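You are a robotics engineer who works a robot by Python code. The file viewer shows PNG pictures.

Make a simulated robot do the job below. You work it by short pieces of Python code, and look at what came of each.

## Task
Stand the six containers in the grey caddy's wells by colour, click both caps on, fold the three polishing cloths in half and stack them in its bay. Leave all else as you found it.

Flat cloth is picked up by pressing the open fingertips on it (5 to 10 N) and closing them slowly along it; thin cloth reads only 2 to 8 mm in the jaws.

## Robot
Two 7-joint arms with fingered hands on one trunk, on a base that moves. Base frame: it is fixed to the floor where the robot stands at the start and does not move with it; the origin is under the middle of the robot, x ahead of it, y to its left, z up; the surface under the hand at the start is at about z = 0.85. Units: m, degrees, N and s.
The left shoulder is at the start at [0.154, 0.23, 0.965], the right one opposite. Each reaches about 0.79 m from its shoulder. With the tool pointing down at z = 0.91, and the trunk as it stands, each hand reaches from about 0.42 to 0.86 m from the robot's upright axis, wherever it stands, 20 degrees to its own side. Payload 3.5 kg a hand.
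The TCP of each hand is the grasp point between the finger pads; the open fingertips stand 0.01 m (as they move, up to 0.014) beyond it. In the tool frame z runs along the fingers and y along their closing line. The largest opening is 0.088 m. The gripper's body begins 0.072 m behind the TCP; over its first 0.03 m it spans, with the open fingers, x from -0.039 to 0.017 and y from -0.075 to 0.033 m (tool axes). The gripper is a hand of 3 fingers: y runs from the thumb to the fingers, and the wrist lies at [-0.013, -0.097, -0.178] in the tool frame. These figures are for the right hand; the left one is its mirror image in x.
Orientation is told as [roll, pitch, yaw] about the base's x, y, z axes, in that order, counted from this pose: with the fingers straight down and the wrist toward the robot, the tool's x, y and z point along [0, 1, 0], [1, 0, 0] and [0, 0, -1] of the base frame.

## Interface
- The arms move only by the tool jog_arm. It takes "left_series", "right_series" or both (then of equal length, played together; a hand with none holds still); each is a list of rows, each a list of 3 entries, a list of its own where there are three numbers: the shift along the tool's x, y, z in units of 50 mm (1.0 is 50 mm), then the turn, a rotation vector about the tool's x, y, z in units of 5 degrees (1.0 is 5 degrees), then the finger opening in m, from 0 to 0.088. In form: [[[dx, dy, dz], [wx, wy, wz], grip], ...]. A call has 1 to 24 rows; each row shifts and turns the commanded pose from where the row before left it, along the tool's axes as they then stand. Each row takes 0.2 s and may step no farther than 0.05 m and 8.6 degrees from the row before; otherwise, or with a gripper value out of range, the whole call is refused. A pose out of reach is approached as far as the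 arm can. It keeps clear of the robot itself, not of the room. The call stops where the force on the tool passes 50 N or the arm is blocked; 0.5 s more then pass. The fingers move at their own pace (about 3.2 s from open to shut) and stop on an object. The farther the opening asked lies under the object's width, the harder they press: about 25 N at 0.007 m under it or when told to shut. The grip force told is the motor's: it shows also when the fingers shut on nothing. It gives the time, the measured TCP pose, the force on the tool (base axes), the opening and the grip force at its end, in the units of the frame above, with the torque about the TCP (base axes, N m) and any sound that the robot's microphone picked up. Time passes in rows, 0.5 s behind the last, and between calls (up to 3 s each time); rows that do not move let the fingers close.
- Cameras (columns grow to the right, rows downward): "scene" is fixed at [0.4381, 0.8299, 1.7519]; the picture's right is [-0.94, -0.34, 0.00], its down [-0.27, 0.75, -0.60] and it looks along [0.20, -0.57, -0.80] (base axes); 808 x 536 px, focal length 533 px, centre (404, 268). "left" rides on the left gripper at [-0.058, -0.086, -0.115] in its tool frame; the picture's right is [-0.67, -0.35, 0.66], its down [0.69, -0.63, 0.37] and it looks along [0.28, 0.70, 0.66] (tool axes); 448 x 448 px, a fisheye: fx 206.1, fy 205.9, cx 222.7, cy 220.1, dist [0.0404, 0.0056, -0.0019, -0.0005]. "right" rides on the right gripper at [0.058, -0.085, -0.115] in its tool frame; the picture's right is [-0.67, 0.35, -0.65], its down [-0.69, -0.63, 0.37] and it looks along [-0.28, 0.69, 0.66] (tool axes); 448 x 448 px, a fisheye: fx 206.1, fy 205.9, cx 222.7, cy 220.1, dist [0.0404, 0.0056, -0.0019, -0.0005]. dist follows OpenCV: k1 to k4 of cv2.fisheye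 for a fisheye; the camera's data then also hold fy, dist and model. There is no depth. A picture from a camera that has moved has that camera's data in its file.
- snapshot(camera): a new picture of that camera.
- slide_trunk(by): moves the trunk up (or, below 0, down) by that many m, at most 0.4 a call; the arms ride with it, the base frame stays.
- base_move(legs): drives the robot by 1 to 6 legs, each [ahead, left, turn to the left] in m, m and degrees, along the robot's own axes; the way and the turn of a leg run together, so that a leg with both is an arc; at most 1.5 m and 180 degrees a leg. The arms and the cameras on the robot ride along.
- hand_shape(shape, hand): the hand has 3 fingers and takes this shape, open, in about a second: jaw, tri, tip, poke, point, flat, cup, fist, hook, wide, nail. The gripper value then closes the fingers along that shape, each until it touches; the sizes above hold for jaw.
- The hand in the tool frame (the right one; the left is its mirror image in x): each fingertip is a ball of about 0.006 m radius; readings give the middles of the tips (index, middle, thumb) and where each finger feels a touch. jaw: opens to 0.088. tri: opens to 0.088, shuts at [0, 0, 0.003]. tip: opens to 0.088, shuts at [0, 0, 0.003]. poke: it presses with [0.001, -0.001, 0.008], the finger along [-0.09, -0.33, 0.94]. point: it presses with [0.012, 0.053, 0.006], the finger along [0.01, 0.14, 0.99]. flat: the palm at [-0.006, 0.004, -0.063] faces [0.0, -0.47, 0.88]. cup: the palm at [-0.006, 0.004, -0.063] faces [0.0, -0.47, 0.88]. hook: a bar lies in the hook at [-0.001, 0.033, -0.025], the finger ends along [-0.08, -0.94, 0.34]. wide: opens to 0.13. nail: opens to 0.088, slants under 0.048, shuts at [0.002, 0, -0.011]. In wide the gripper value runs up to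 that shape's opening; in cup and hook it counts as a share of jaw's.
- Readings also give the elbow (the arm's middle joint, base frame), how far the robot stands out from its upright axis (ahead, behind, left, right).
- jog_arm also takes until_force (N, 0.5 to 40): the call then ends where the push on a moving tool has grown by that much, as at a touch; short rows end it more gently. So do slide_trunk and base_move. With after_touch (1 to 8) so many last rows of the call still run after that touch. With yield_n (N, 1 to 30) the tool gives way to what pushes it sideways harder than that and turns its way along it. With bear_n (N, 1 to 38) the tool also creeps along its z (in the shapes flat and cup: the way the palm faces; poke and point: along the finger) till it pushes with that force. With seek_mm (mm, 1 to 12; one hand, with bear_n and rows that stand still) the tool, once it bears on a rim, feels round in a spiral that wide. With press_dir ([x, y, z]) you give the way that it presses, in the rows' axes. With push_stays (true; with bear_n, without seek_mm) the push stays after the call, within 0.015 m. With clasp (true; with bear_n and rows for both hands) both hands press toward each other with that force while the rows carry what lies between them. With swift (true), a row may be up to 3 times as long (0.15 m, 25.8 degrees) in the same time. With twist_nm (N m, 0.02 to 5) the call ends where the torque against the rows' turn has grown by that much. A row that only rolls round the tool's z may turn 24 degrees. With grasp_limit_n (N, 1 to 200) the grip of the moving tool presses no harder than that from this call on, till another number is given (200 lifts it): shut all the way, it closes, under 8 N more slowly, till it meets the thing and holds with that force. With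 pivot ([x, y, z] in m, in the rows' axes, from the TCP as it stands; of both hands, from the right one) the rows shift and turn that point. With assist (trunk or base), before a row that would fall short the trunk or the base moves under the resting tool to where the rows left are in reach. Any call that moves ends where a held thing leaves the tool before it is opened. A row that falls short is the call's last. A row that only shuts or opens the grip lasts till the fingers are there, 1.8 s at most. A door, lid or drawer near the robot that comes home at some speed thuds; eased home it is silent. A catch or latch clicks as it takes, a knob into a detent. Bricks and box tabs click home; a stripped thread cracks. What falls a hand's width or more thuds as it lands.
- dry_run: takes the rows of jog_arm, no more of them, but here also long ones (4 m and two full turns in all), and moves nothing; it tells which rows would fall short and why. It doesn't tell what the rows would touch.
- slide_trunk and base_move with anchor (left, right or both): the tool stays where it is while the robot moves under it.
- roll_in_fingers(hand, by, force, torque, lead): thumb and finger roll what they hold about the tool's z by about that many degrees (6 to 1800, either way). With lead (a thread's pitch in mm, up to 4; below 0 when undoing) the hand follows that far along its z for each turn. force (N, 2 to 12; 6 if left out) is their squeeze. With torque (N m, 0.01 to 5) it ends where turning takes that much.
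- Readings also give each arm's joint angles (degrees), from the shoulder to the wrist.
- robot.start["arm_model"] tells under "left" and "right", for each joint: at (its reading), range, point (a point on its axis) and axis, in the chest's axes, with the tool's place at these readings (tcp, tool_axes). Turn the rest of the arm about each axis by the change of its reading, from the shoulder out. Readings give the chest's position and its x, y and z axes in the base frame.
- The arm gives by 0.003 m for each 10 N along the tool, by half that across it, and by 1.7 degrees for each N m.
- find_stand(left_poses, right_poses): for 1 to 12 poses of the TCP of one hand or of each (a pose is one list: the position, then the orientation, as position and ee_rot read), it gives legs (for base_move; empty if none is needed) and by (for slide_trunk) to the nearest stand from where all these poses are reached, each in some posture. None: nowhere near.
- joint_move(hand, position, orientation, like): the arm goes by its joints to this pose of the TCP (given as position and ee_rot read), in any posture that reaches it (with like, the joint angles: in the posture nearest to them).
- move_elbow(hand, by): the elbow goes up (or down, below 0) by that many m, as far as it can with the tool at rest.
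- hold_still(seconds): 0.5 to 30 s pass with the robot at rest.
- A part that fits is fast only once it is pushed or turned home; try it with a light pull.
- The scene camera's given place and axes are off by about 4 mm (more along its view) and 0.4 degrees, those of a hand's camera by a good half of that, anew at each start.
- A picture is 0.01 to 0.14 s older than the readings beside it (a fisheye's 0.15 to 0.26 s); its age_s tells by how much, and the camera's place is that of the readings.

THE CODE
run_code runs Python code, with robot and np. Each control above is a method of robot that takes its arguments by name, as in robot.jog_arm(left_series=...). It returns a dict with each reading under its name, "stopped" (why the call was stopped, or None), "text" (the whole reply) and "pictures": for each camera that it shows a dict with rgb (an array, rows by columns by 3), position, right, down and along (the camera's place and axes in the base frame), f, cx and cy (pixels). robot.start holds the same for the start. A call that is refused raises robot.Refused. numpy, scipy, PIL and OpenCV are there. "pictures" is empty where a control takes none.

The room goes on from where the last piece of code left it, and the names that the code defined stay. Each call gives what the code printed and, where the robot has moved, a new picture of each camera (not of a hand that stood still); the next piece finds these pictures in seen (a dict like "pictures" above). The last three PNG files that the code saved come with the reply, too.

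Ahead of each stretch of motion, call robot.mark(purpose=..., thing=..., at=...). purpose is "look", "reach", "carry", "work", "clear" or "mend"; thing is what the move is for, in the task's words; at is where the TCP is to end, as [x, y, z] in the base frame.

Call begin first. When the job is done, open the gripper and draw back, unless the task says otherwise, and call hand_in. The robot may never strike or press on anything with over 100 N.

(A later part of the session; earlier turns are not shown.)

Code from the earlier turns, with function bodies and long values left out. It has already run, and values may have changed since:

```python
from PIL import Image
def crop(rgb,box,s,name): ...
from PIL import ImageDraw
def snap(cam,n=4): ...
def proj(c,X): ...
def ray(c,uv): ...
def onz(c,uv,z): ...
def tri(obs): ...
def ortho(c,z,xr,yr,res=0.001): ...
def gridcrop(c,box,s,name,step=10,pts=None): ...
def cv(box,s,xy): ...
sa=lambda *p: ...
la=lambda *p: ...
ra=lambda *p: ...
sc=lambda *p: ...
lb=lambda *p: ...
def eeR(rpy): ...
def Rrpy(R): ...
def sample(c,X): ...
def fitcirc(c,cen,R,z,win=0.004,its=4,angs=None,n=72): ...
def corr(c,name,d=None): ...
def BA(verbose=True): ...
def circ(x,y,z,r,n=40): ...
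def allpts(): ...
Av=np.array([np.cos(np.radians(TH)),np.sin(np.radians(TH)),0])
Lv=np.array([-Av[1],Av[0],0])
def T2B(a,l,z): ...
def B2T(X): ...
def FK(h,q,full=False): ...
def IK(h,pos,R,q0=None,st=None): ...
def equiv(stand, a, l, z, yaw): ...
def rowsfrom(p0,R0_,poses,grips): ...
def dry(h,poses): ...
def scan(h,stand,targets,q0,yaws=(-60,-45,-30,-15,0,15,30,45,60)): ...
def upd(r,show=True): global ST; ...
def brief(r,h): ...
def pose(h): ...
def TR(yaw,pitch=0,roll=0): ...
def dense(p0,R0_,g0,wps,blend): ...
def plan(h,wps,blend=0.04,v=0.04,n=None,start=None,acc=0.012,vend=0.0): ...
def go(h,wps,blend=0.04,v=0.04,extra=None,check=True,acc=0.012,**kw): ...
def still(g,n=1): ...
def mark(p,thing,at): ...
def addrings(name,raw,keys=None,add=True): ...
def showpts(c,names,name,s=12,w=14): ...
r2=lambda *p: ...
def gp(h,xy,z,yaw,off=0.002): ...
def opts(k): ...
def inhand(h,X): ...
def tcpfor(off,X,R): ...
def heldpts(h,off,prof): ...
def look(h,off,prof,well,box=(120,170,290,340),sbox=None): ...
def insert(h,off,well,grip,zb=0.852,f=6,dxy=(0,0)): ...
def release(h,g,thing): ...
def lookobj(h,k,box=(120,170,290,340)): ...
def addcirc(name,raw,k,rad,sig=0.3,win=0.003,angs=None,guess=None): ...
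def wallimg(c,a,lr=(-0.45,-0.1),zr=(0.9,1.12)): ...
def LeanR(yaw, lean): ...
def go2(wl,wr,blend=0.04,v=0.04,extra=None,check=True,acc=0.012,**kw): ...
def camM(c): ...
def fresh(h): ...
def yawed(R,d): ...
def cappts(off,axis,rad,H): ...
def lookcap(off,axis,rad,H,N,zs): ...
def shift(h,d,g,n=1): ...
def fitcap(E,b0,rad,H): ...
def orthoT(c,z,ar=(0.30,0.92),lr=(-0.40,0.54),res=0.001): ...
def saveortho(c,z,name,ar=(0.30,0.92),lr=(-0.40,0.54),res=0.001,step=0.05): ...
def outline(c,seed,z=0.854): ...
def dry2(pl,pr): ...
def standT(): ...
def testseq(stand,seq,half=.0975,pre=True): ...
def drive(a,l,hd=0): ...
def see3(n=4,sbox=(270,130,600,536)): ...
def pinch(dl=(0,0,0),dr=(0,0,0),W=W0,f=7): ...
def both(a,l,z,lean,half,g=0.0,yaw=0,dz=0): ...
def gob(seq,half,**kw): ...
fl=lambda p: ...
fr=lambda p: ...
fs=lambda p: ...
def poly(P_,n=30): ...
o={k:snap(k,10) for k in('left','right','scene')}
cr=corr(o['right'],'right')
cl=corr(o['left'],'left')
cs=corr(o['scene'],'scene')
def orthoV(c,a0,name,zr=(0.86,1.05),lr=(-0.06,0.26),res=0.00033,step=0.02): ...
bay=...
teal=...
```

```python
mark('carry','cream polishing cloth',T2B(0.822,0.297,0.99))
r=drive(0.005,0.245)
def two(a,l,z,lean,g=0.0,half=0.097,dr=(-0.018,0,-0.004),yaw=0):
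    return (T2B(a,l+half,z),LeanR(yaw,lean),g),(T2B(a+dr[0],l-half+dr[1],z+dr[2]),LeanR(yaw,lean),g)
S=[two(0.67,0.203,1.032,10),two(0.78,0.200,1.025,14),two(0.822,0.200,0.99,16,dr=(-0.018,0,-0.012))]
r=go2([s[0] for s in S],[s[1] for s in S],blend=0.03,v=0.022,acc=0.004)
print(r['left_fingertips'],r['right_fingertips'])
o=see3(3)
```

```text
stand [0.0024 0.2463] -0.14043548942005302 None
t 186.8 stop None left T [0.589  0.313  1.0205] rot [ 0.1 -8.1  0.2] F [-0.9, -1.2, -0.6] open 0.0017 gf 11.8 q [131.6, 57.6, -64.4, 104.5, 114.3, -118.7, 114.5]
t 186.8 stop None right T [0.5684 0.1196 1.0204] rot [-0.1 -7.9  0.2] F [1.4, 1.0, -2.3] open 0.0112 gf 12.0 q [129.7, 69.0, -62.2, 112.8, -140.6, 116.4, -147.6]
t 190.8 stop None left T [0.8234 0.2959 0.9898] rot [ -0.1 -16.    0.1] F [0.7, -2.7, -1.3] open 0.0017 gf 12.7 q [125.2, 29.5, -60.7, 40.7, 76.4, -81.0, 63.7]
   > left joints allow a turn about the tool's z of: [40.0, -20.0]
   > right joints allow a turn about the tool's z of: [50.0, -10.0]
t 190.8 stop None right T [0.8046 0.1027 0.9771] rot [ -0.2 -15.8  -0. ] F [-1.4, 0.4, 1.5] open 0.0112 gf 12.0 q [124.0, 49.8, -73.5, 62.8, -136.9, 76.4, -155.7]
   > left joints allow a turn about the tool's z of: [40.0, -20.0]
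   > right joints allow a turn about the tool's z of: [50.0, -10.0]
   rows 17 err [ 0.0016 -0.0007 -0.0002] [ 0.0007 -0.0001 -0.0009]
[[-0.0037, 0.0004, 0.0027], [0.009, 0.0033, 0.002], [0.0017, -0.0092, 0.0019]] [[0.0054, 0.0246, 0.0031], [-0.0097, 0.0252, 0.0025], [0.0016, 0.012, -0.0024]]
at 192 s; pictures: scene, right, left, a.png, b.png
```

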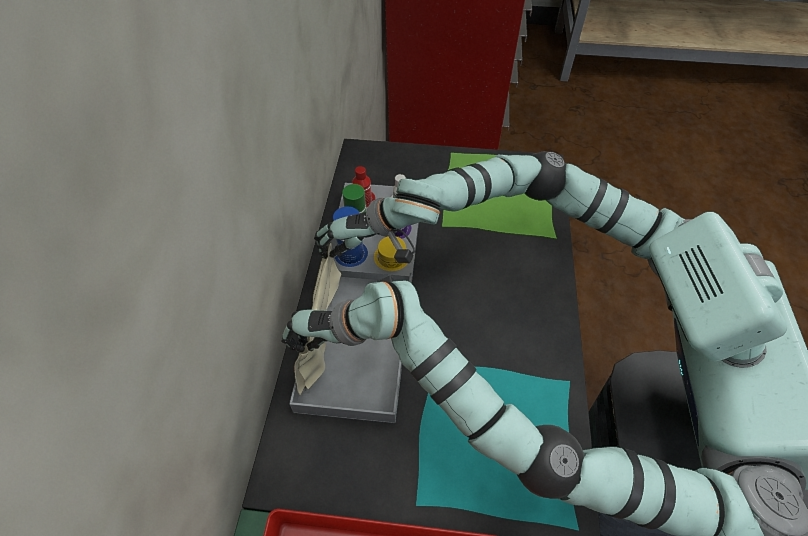

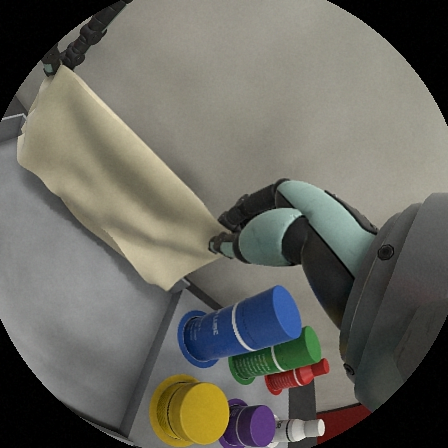

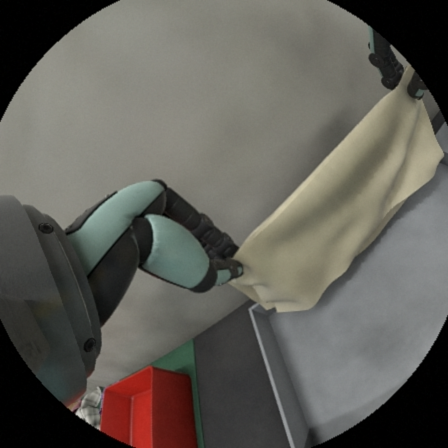

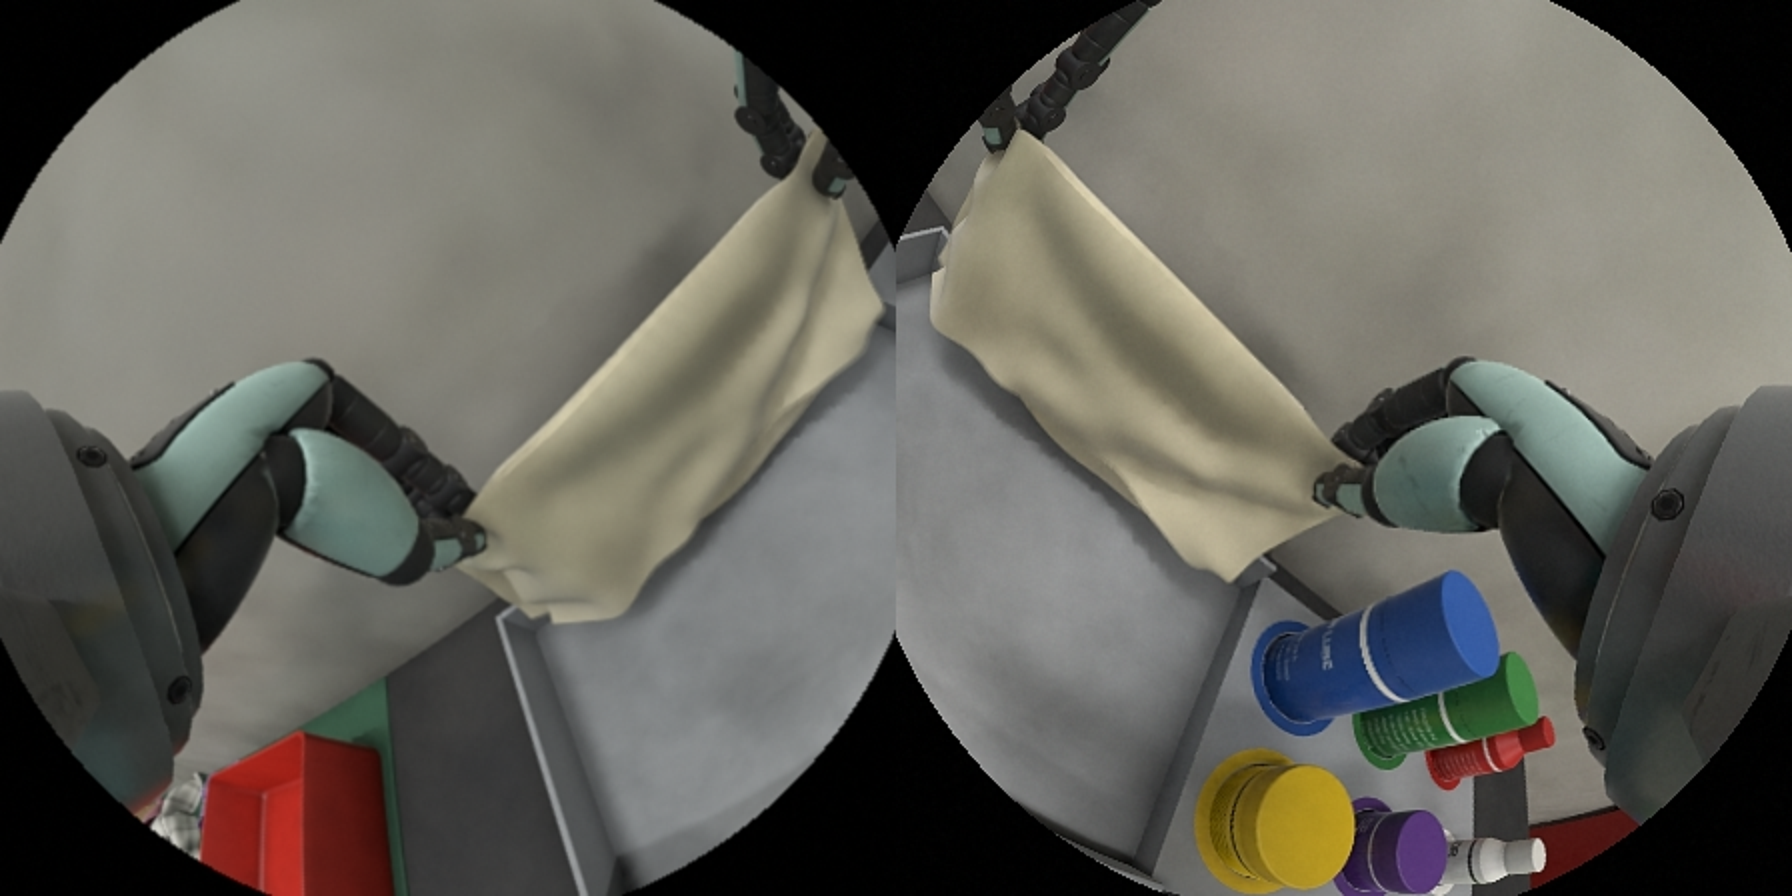

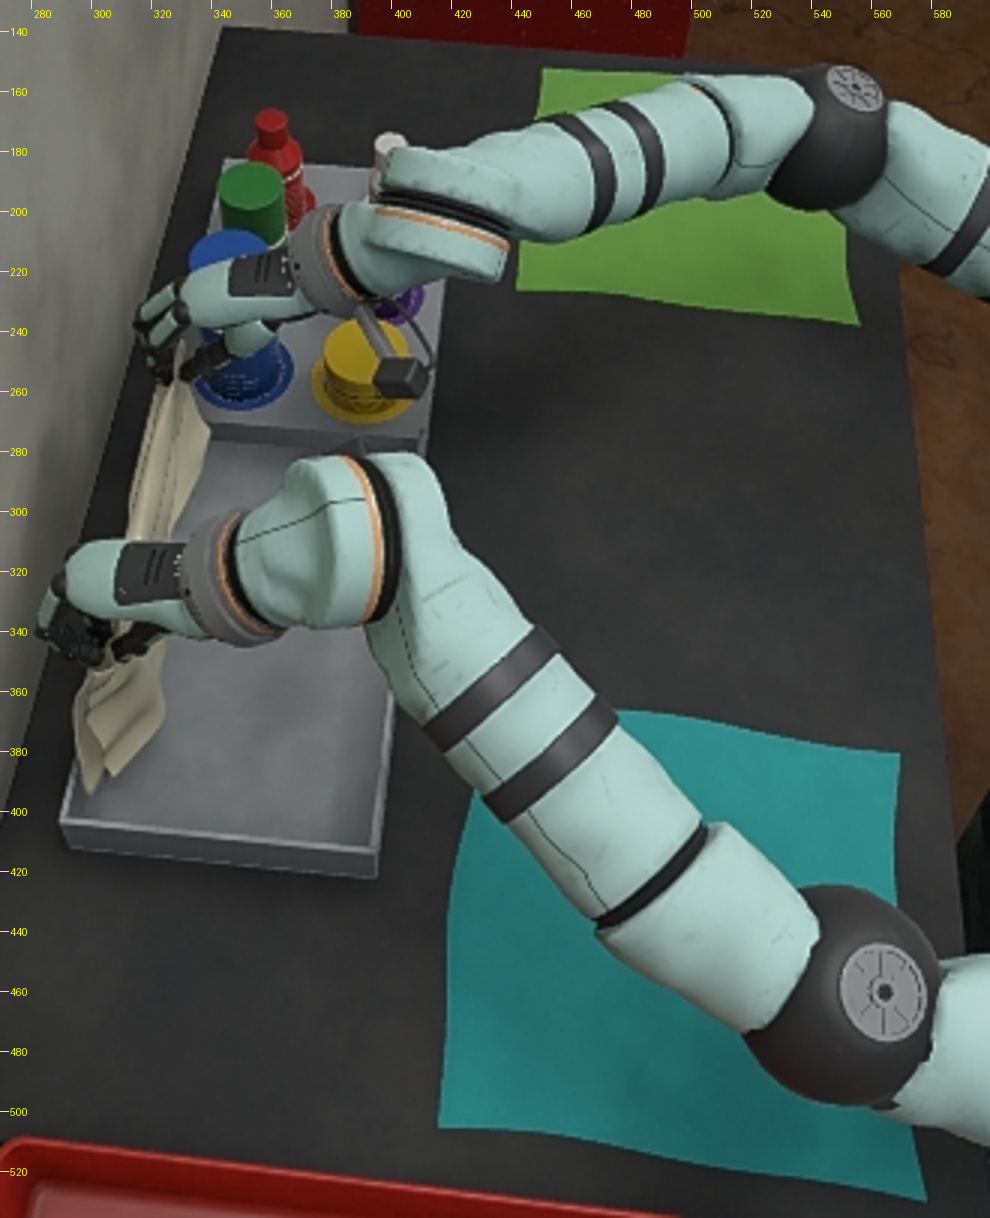

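```python
mark('carry','cream polishing cloth',T2B(0.718,0.297,0.880))
S=[two(0.822,0.200,0.970,15,dr=(-0.018,0,-0.014)),two(0.792,0.200,0.960,12,dr=(-0.016,0,-0.014)),two(0.762,0.200,0.941,8,dr=(-0.013,0,-0.012)),two(0.737,0.200,0.914,4,dr=(-0.010,0,-0.007)),two(0.718,0.200,0.880,0,dr=(-0.008,0,0))]
r=go2([s[0] for s in S],[s[1] for s in S],blend=0.012,v=0.012,acc=0.004)
print(r['left_fingertips'],r['right_fingertips'])
o=see3(3)
```

```text
t 195.5 stop None left T [0.7173 0.2983 0.8802] rot [ 0.3 -0.1  0.2] F [1.0, -1.6, -0.3] open 0.0017 gf 11.6 q [113.1, 41.8, -62.6, 76.6, 91.5, -101.4, 90.0]
   > left joints allow a turn about the tool's z of: [90.0, -70.0]
   > right joints allow a turn about the tool's z of: [90.0, -20.0]
t 195.5 stop None right T [0.7103 0.1036 0.8799] rot [ 0.2 -0.2 -0. ] F [1.5, 3.7, 0.2] open 0.0112 gf 11.8 q [118.2, 59.0, -76.8, 86.3, -133.0, 86.3, -147.6]
   > left joints allow a turn about the tool's z of: [90.0, -70.0]
   > right joints allow a turn about the tool's z of: [90.0, -20.0]
   rows 17 err [-0.001   0.0011  0.0002] [ 0.0002  0.0006 -0.0001]
[[-0.0052, 0.0025, 0.0039], [0.009, 0.0033, 0.002], [0.0017, -0.0092, 0.0019]] [[0.0047, 0.0235, 0.0025], [-0.0091, 0.0252, 0.0031], [0.0016, 0.012, -0.0024]]
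at 196 s; pictures: scene, right, left, a.png, b.png
```

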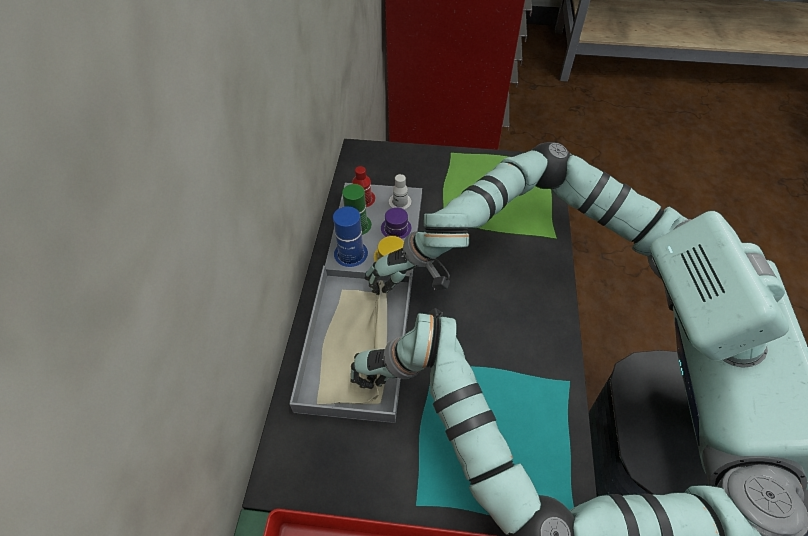

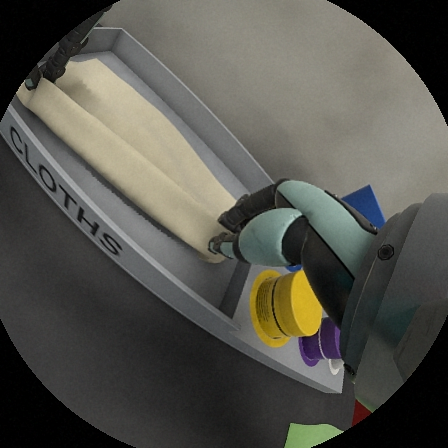

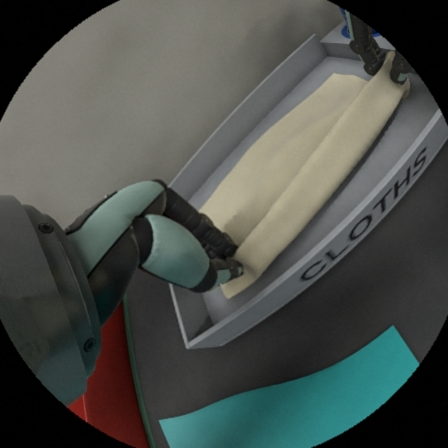

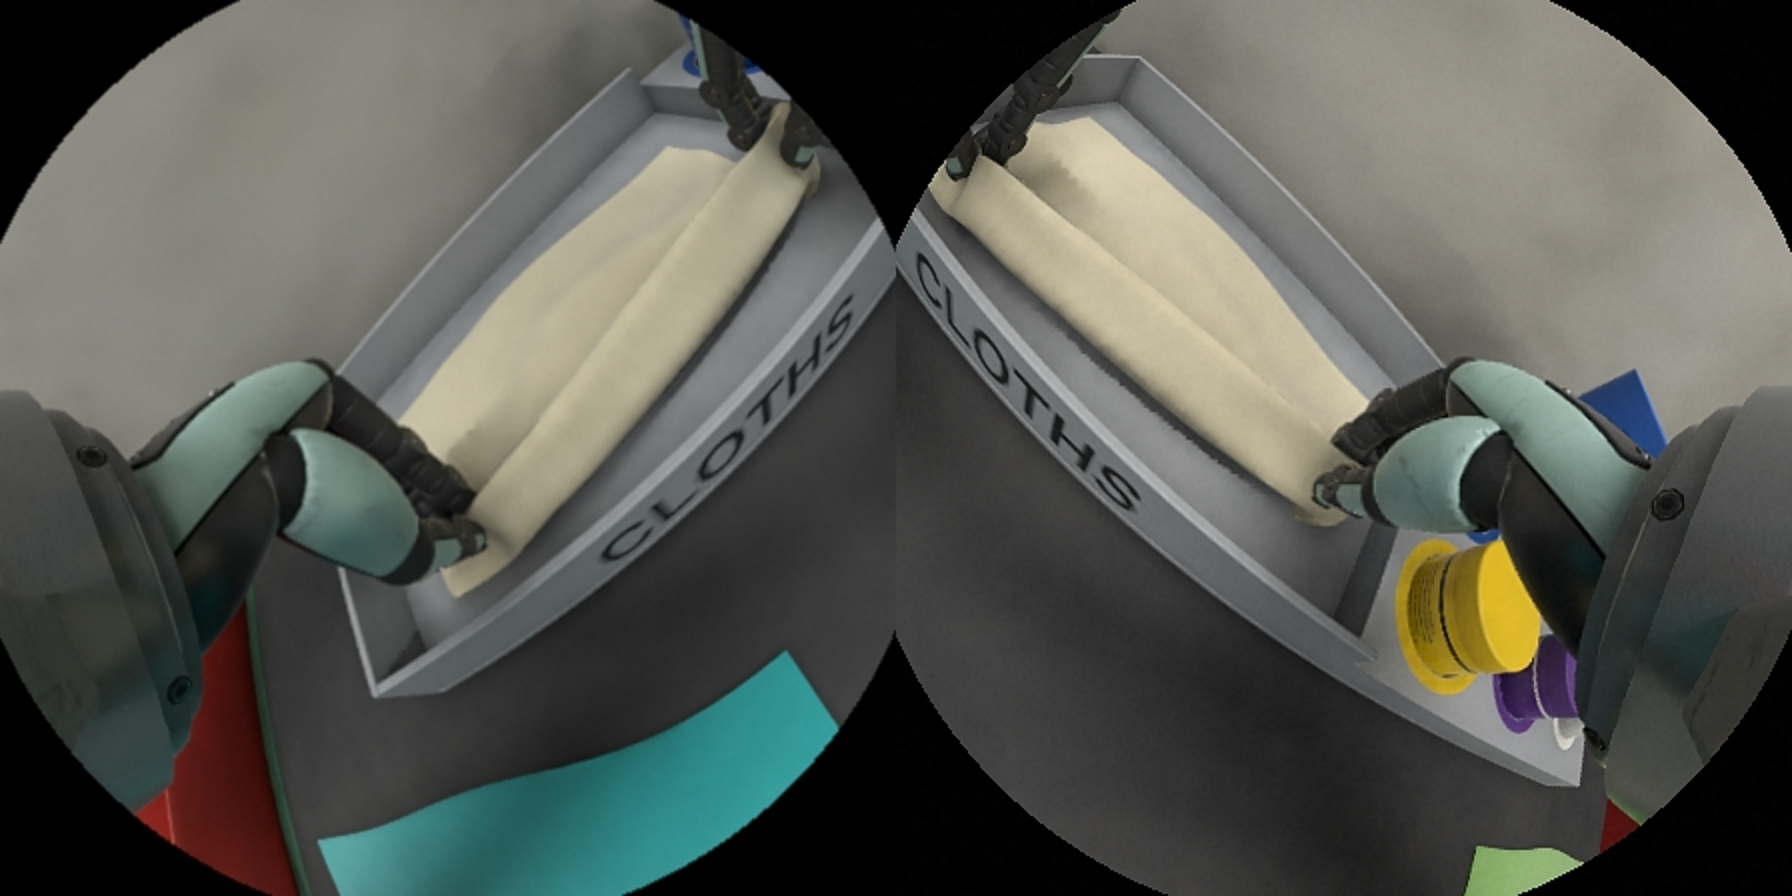

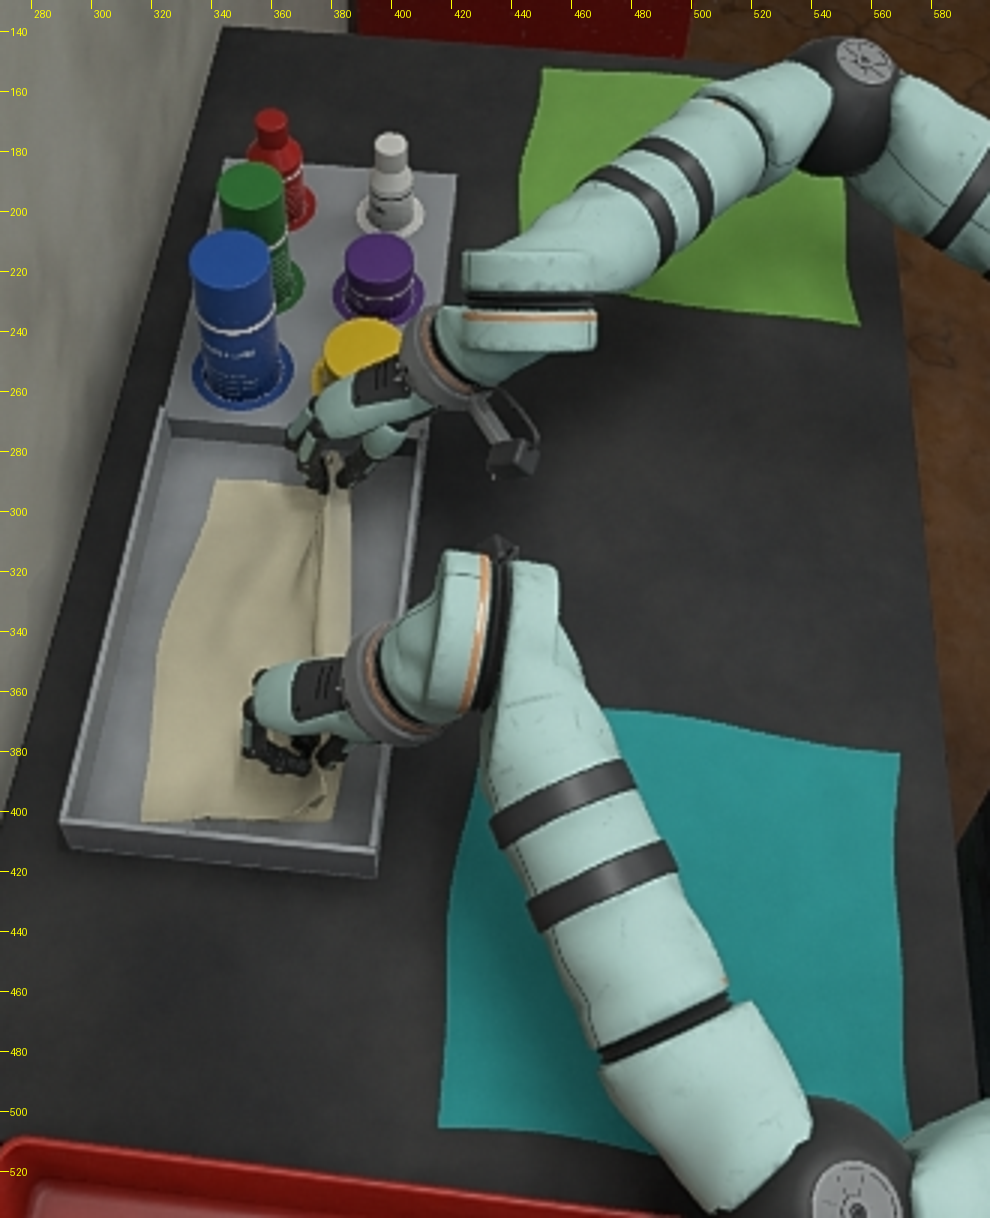

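```python
o={k:snap(k,8) for k in('left','right','scene')}
cr=corr(o['right'],'right');cl=corr(o['left'],'left');cs=corr(o['scene'],'scene')
def bayview(cams,z=0.86,name='a.png'):
    ims=[]
    for c in cams:
        saveortho(c,z,'_t.png',ar=(0.66,0.87),lr=(0.04,0.38),res=0.00035,step=0.02);ims.append(np.array(Image.open('_t.png')))
    import os;os.remove('_t.png')
    Image.fromarray(np.vstack(ims)).save(name)
bayview([cs,cl]);
gridcrop(o['scene'],(300,260,410,420),7,'b.png',step=10)
```

```text
at 196 s; pictures: a.png, b.png
```

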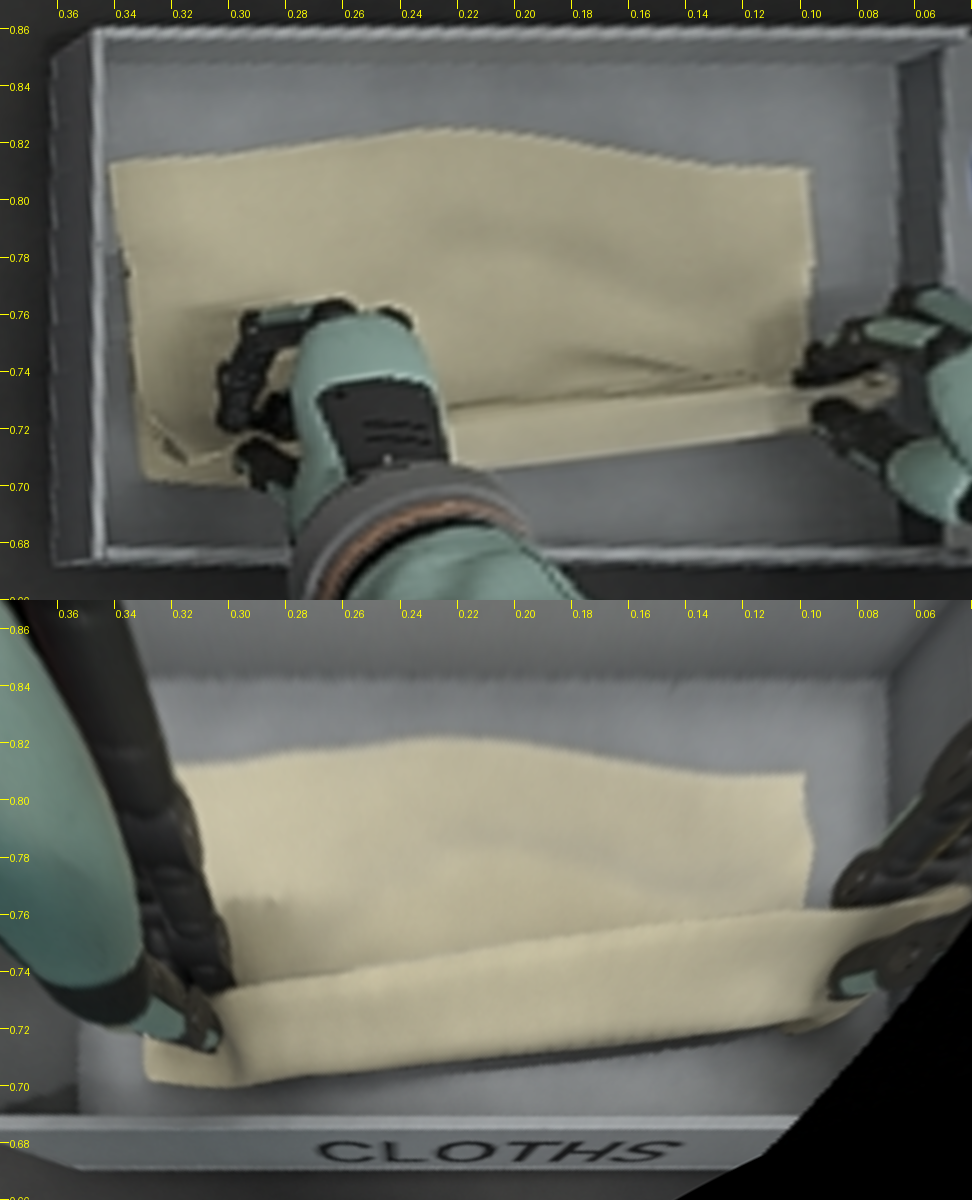

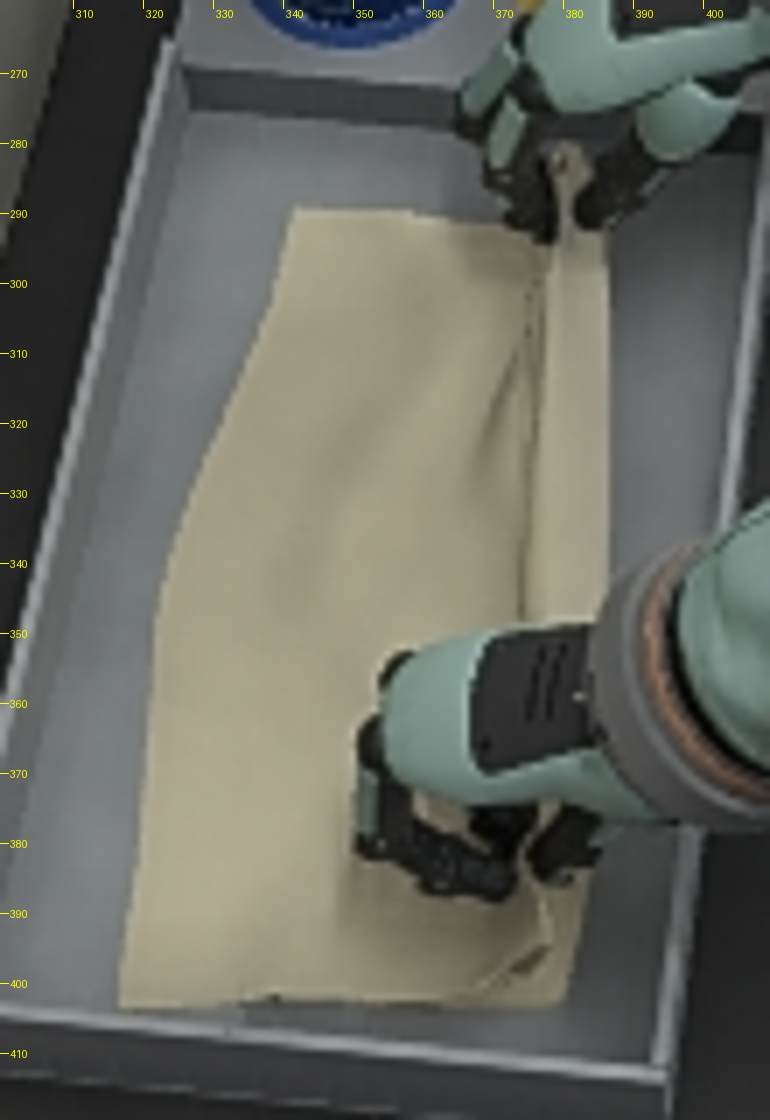

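```python
mark('carry','cream polishing cloth',T2B(0.708,0.296,0.899))
r=go2([(T2B(0.708,0.296,0.899),LeanR(0,8),0.0)],[(T2B(0.699,0.102,0.899),LeanR(0,12),0.0)],v=0.008,acc=0.004)
mark('clear','cream polishing cloth',T2B(0.66,0.32,0.95))
r=upd(robot.jog_arm(left_series=still(0.02),right_series=still(0.026)),False);brief(r,'left');brief(r,'right');print(r['left_fingertips'],r['right_fingertips'])
o=see3(3)
```

```text
t 197.1 stop None left T [0.7079 0.2959 0.8987] rot [-0.5 -7.7 -0.3] F [2.1, -1.7, -0.6] open 0.0017 gf 12.5 q [113.0, 45.4, -62.4, 86.4, 85.7, -100.6, 95.6]
   > left joints allow a turn about the tool's z of: [110.0, -80.0]
   > right joints allow a turn about the tool's z of: [120.0, -30.0]
t 197.1 stop None right T [0.6992 0.1018 0.8987] rot [  0.1 -11.8   0.2] F [0.4, 2.1, -1.8] open 0.0112 gf 11.7 q [117.0, 64.7, -75.0, 99.7, -144.9, 84.4, -136.7]
   > left joints allow a turn about the tool's z of: [110.0, -80.0]
   > right joints allow a turn about the tool's z of: [120.0, -30.0]
   rows 5 err [-0.     -0.0001 -0.0003] [ 0.0002 -0.0002 -0.0003]
t 198.4 stop None left T [0.7079 0.2963 0.8988] rot [-0.5 -7.7 -0.3] F [1.7, -0.5, -0.6] open 0.0195 gf 0.0 q [113.0, 45.4, -62.4, 86.4, 85.7, -100.6, 95.6]
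   > right_touch: [-, -, [0.0023, -0.0248, 0.004]]
   > left joints allow a turn about the tool's z of: [110.0, -80.0]
   > right joints allow a turn about the tool's z of: [120.0, -30.0]
t 198.4 stop None right T [0.6992 0.1017 0.8992] rot [  0.1 -11.8   0.2] F [2.4, 0.8, -1.1] open 0.0271 gf 0.1 q [117.1, 64.7, -75.0, 99.6, -144.8, 84.4, -136.7]
   > right_touch: [-, -, [0.0023, -0.0248, 0.004]]
   > left joints allow a turn about the tool's z of: [110.0, -80.0]
   > right joints allow a turn about the tool's z of: [120.0, -30.0]
[[-0.0046, 0.0159, 0.0041], [0.0087, 0.016, 0.0035], [0.0, -0.0175, 0.0018]] [[0.0042, 0.0185, 0.0026], [-0.009, 0.019, 0.0027], [0.0002, -0.0183, 0.002]]
at 199 s; pictures: scene, right, left, a.png, b.png
```

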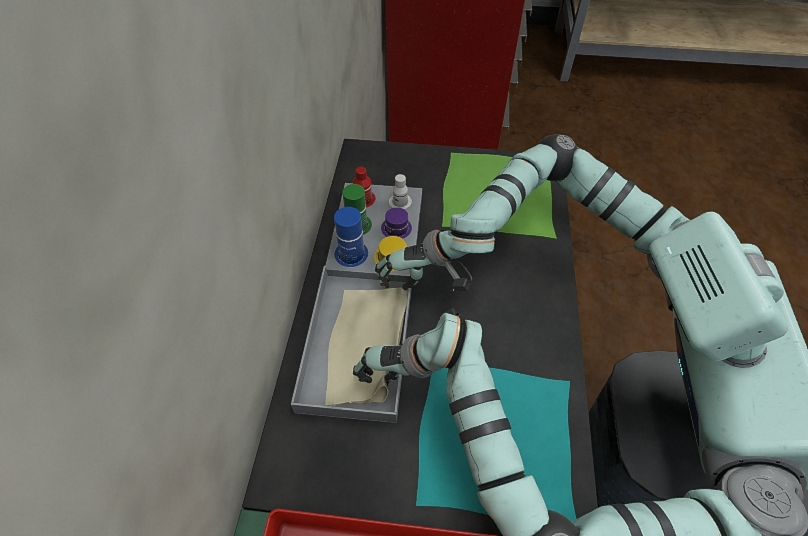

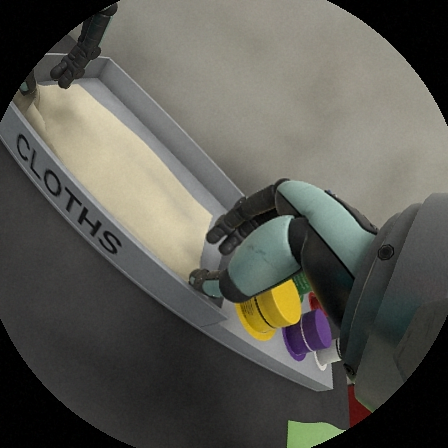

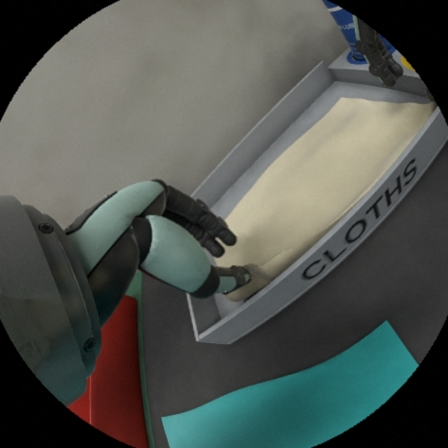

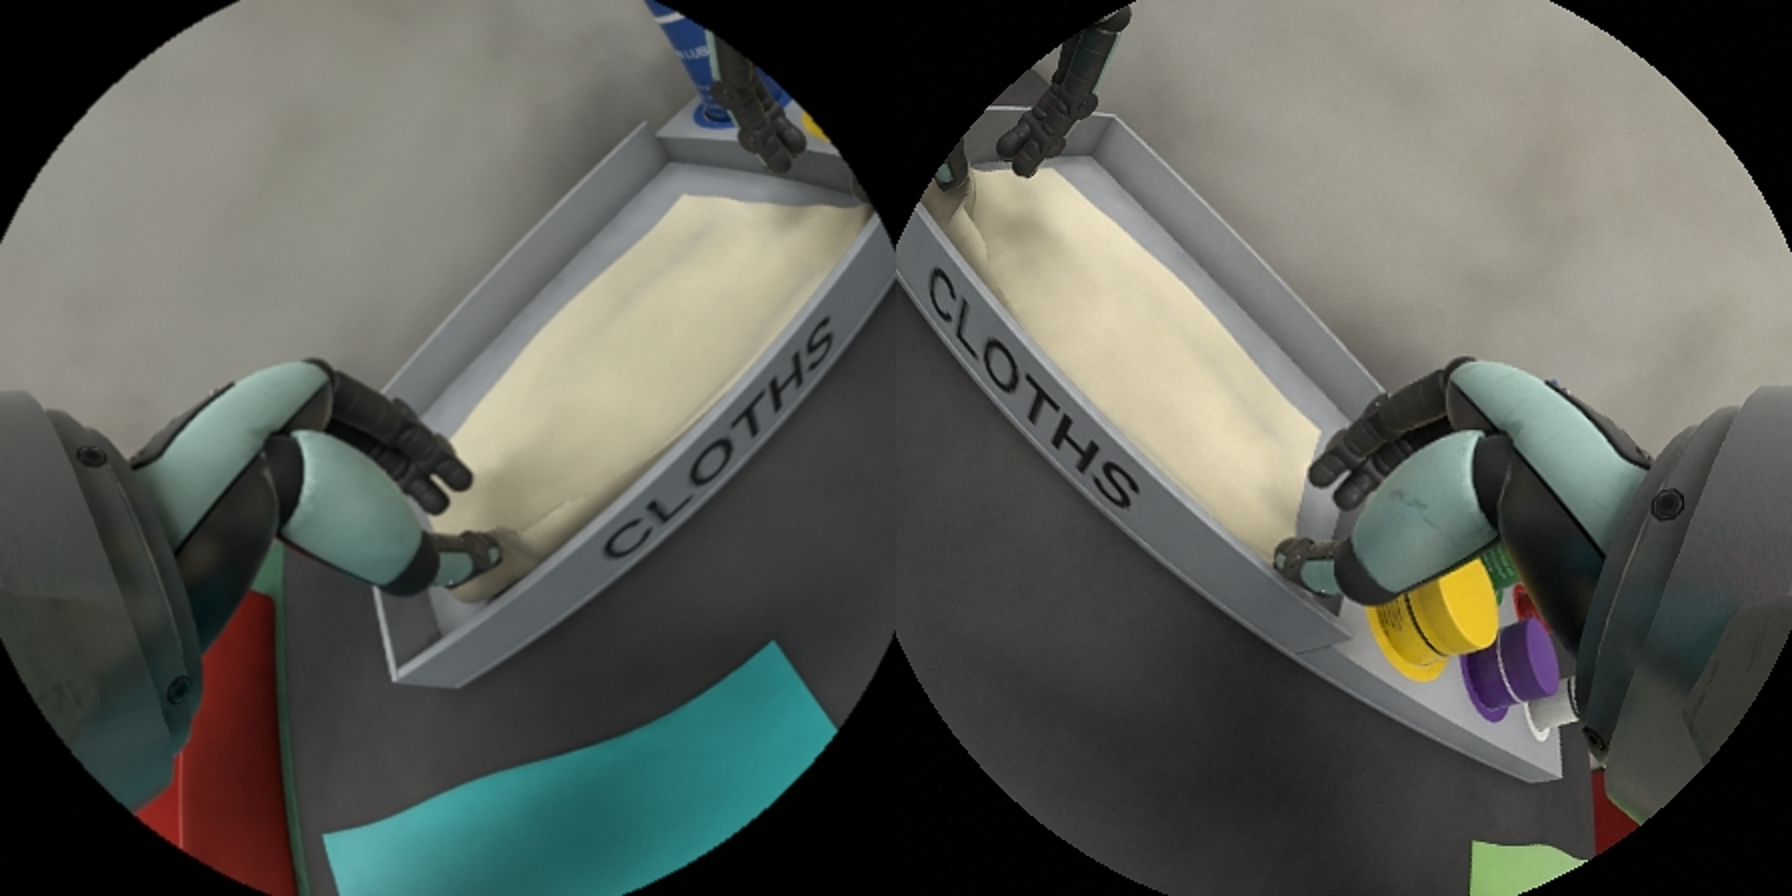

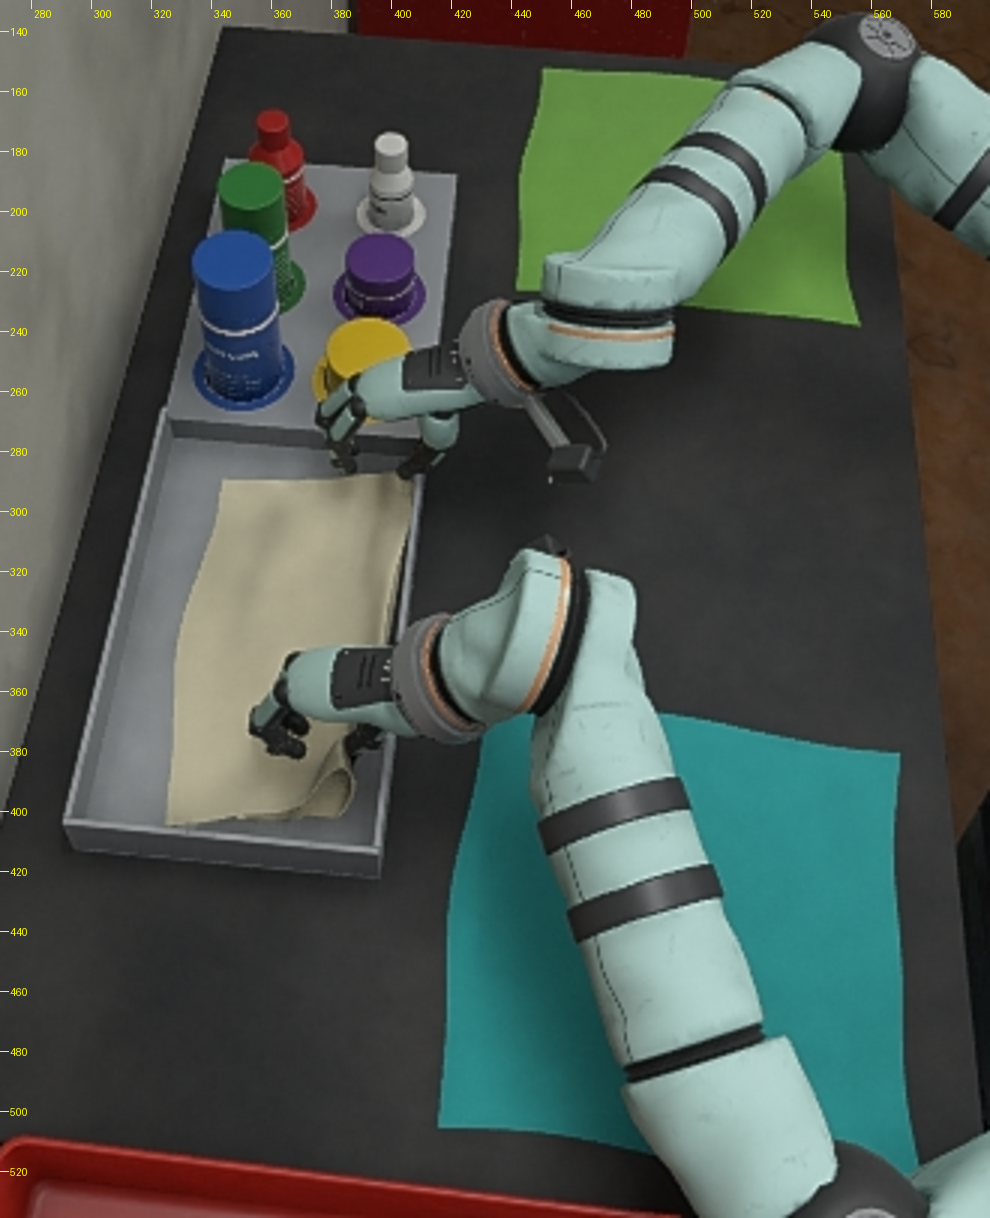

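```python
mark('reach','teal polishing cloth',T2B(0.5015,0.470,0.885))
G0=0.064
wl=[(T2B(0.713,0.297,0.935),LeanR(0,8),0.02),(T2B(0.66,0.34,0.955),LeanR(-1,5),G0),(T2B(0.51,0.465,0.925),LeanR(-2,1.5),G0),(T2B(0.5015,0.470,0.885),LeanR(-2,1.5),G0)]
wr=[(T2B(0.705,0.103,0.935),LeanR(0,10),0.026),(T2B(0.655,0.14,0.955),LeanR(-1,6),G0),(T2B(0.504,0.258,0.925),LeanR(-2,1.5),G0),(T2B(0.495,0.263,0.885),LeanR(-2,1.5),G0)]
r=go2(wl,wr,blend=0.03,v=0.03,acc=0.008)
print(r['left_fingertips'],r['right_fingertips'])
o={k:snap(k,8) for k in('left','right','scene')}
cr=corr(o['right'],'right');cl=corr(o['left'],'left');cs=corr(o['scene'],'scene')
bayview([cs],name='a.png')
saveortho(cl,0.854,'b.png',ar=(0.34,0.66),lr=(0.20,0.54),res=0.0004,step=0.02)
saveortho(cr,0.854,'c.png',ar=(0.34,0.66),lr=(0.20,0.54),res=0.0004,step=0.02)
```

```text
t 202.6 stop None left T [0.501  0.4693 0.8847] rot [ 0.4 -1.9 -1.5] F [-0.7, -2.2, -0.9] open 0.065 gf 0.1 q [102.4, 94.9, -53.6, 139.4, 106.8, -97.3, 102.0]
   > left joints allow a turn about the tool's z of: [110.0, -50.0]
   > right joints allow a turn about the tool's z of: [310.0, -60.0]
t 202.6 stop None right T [0.4948 0.264  0.8842] rot [ 0.1 -1.6 -1.8] F [0.2, -0.6, -0.4] open 0.0644 gf 0.1 q [132.4, 43.4, -77.6, 119.6, -143.7, 115.9, -112.1]
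   > left joints allow a turn about the tool's z of: [110.0, -50.0]
   > right joints allow a turn about the tool's z of: [310.0, -60.0]
   rows 15 err [-0.0003 -0.0008 -0.0003] [-0.0004  0.0009 -0.0008]
[[-0.0048, 0.0381, 0.004], [0.0092, 0.0367, 0.0038], [-0.0005, -0.0392, 0.0031]] [[0.0057, 0.0384, 0.0028], [-0.0101, 0.037, 0.0032], [-0.0002, -0.0394, 0.0035]]
at 203 s; pictures: scene, right, left, a.png, b.png, c.png
```

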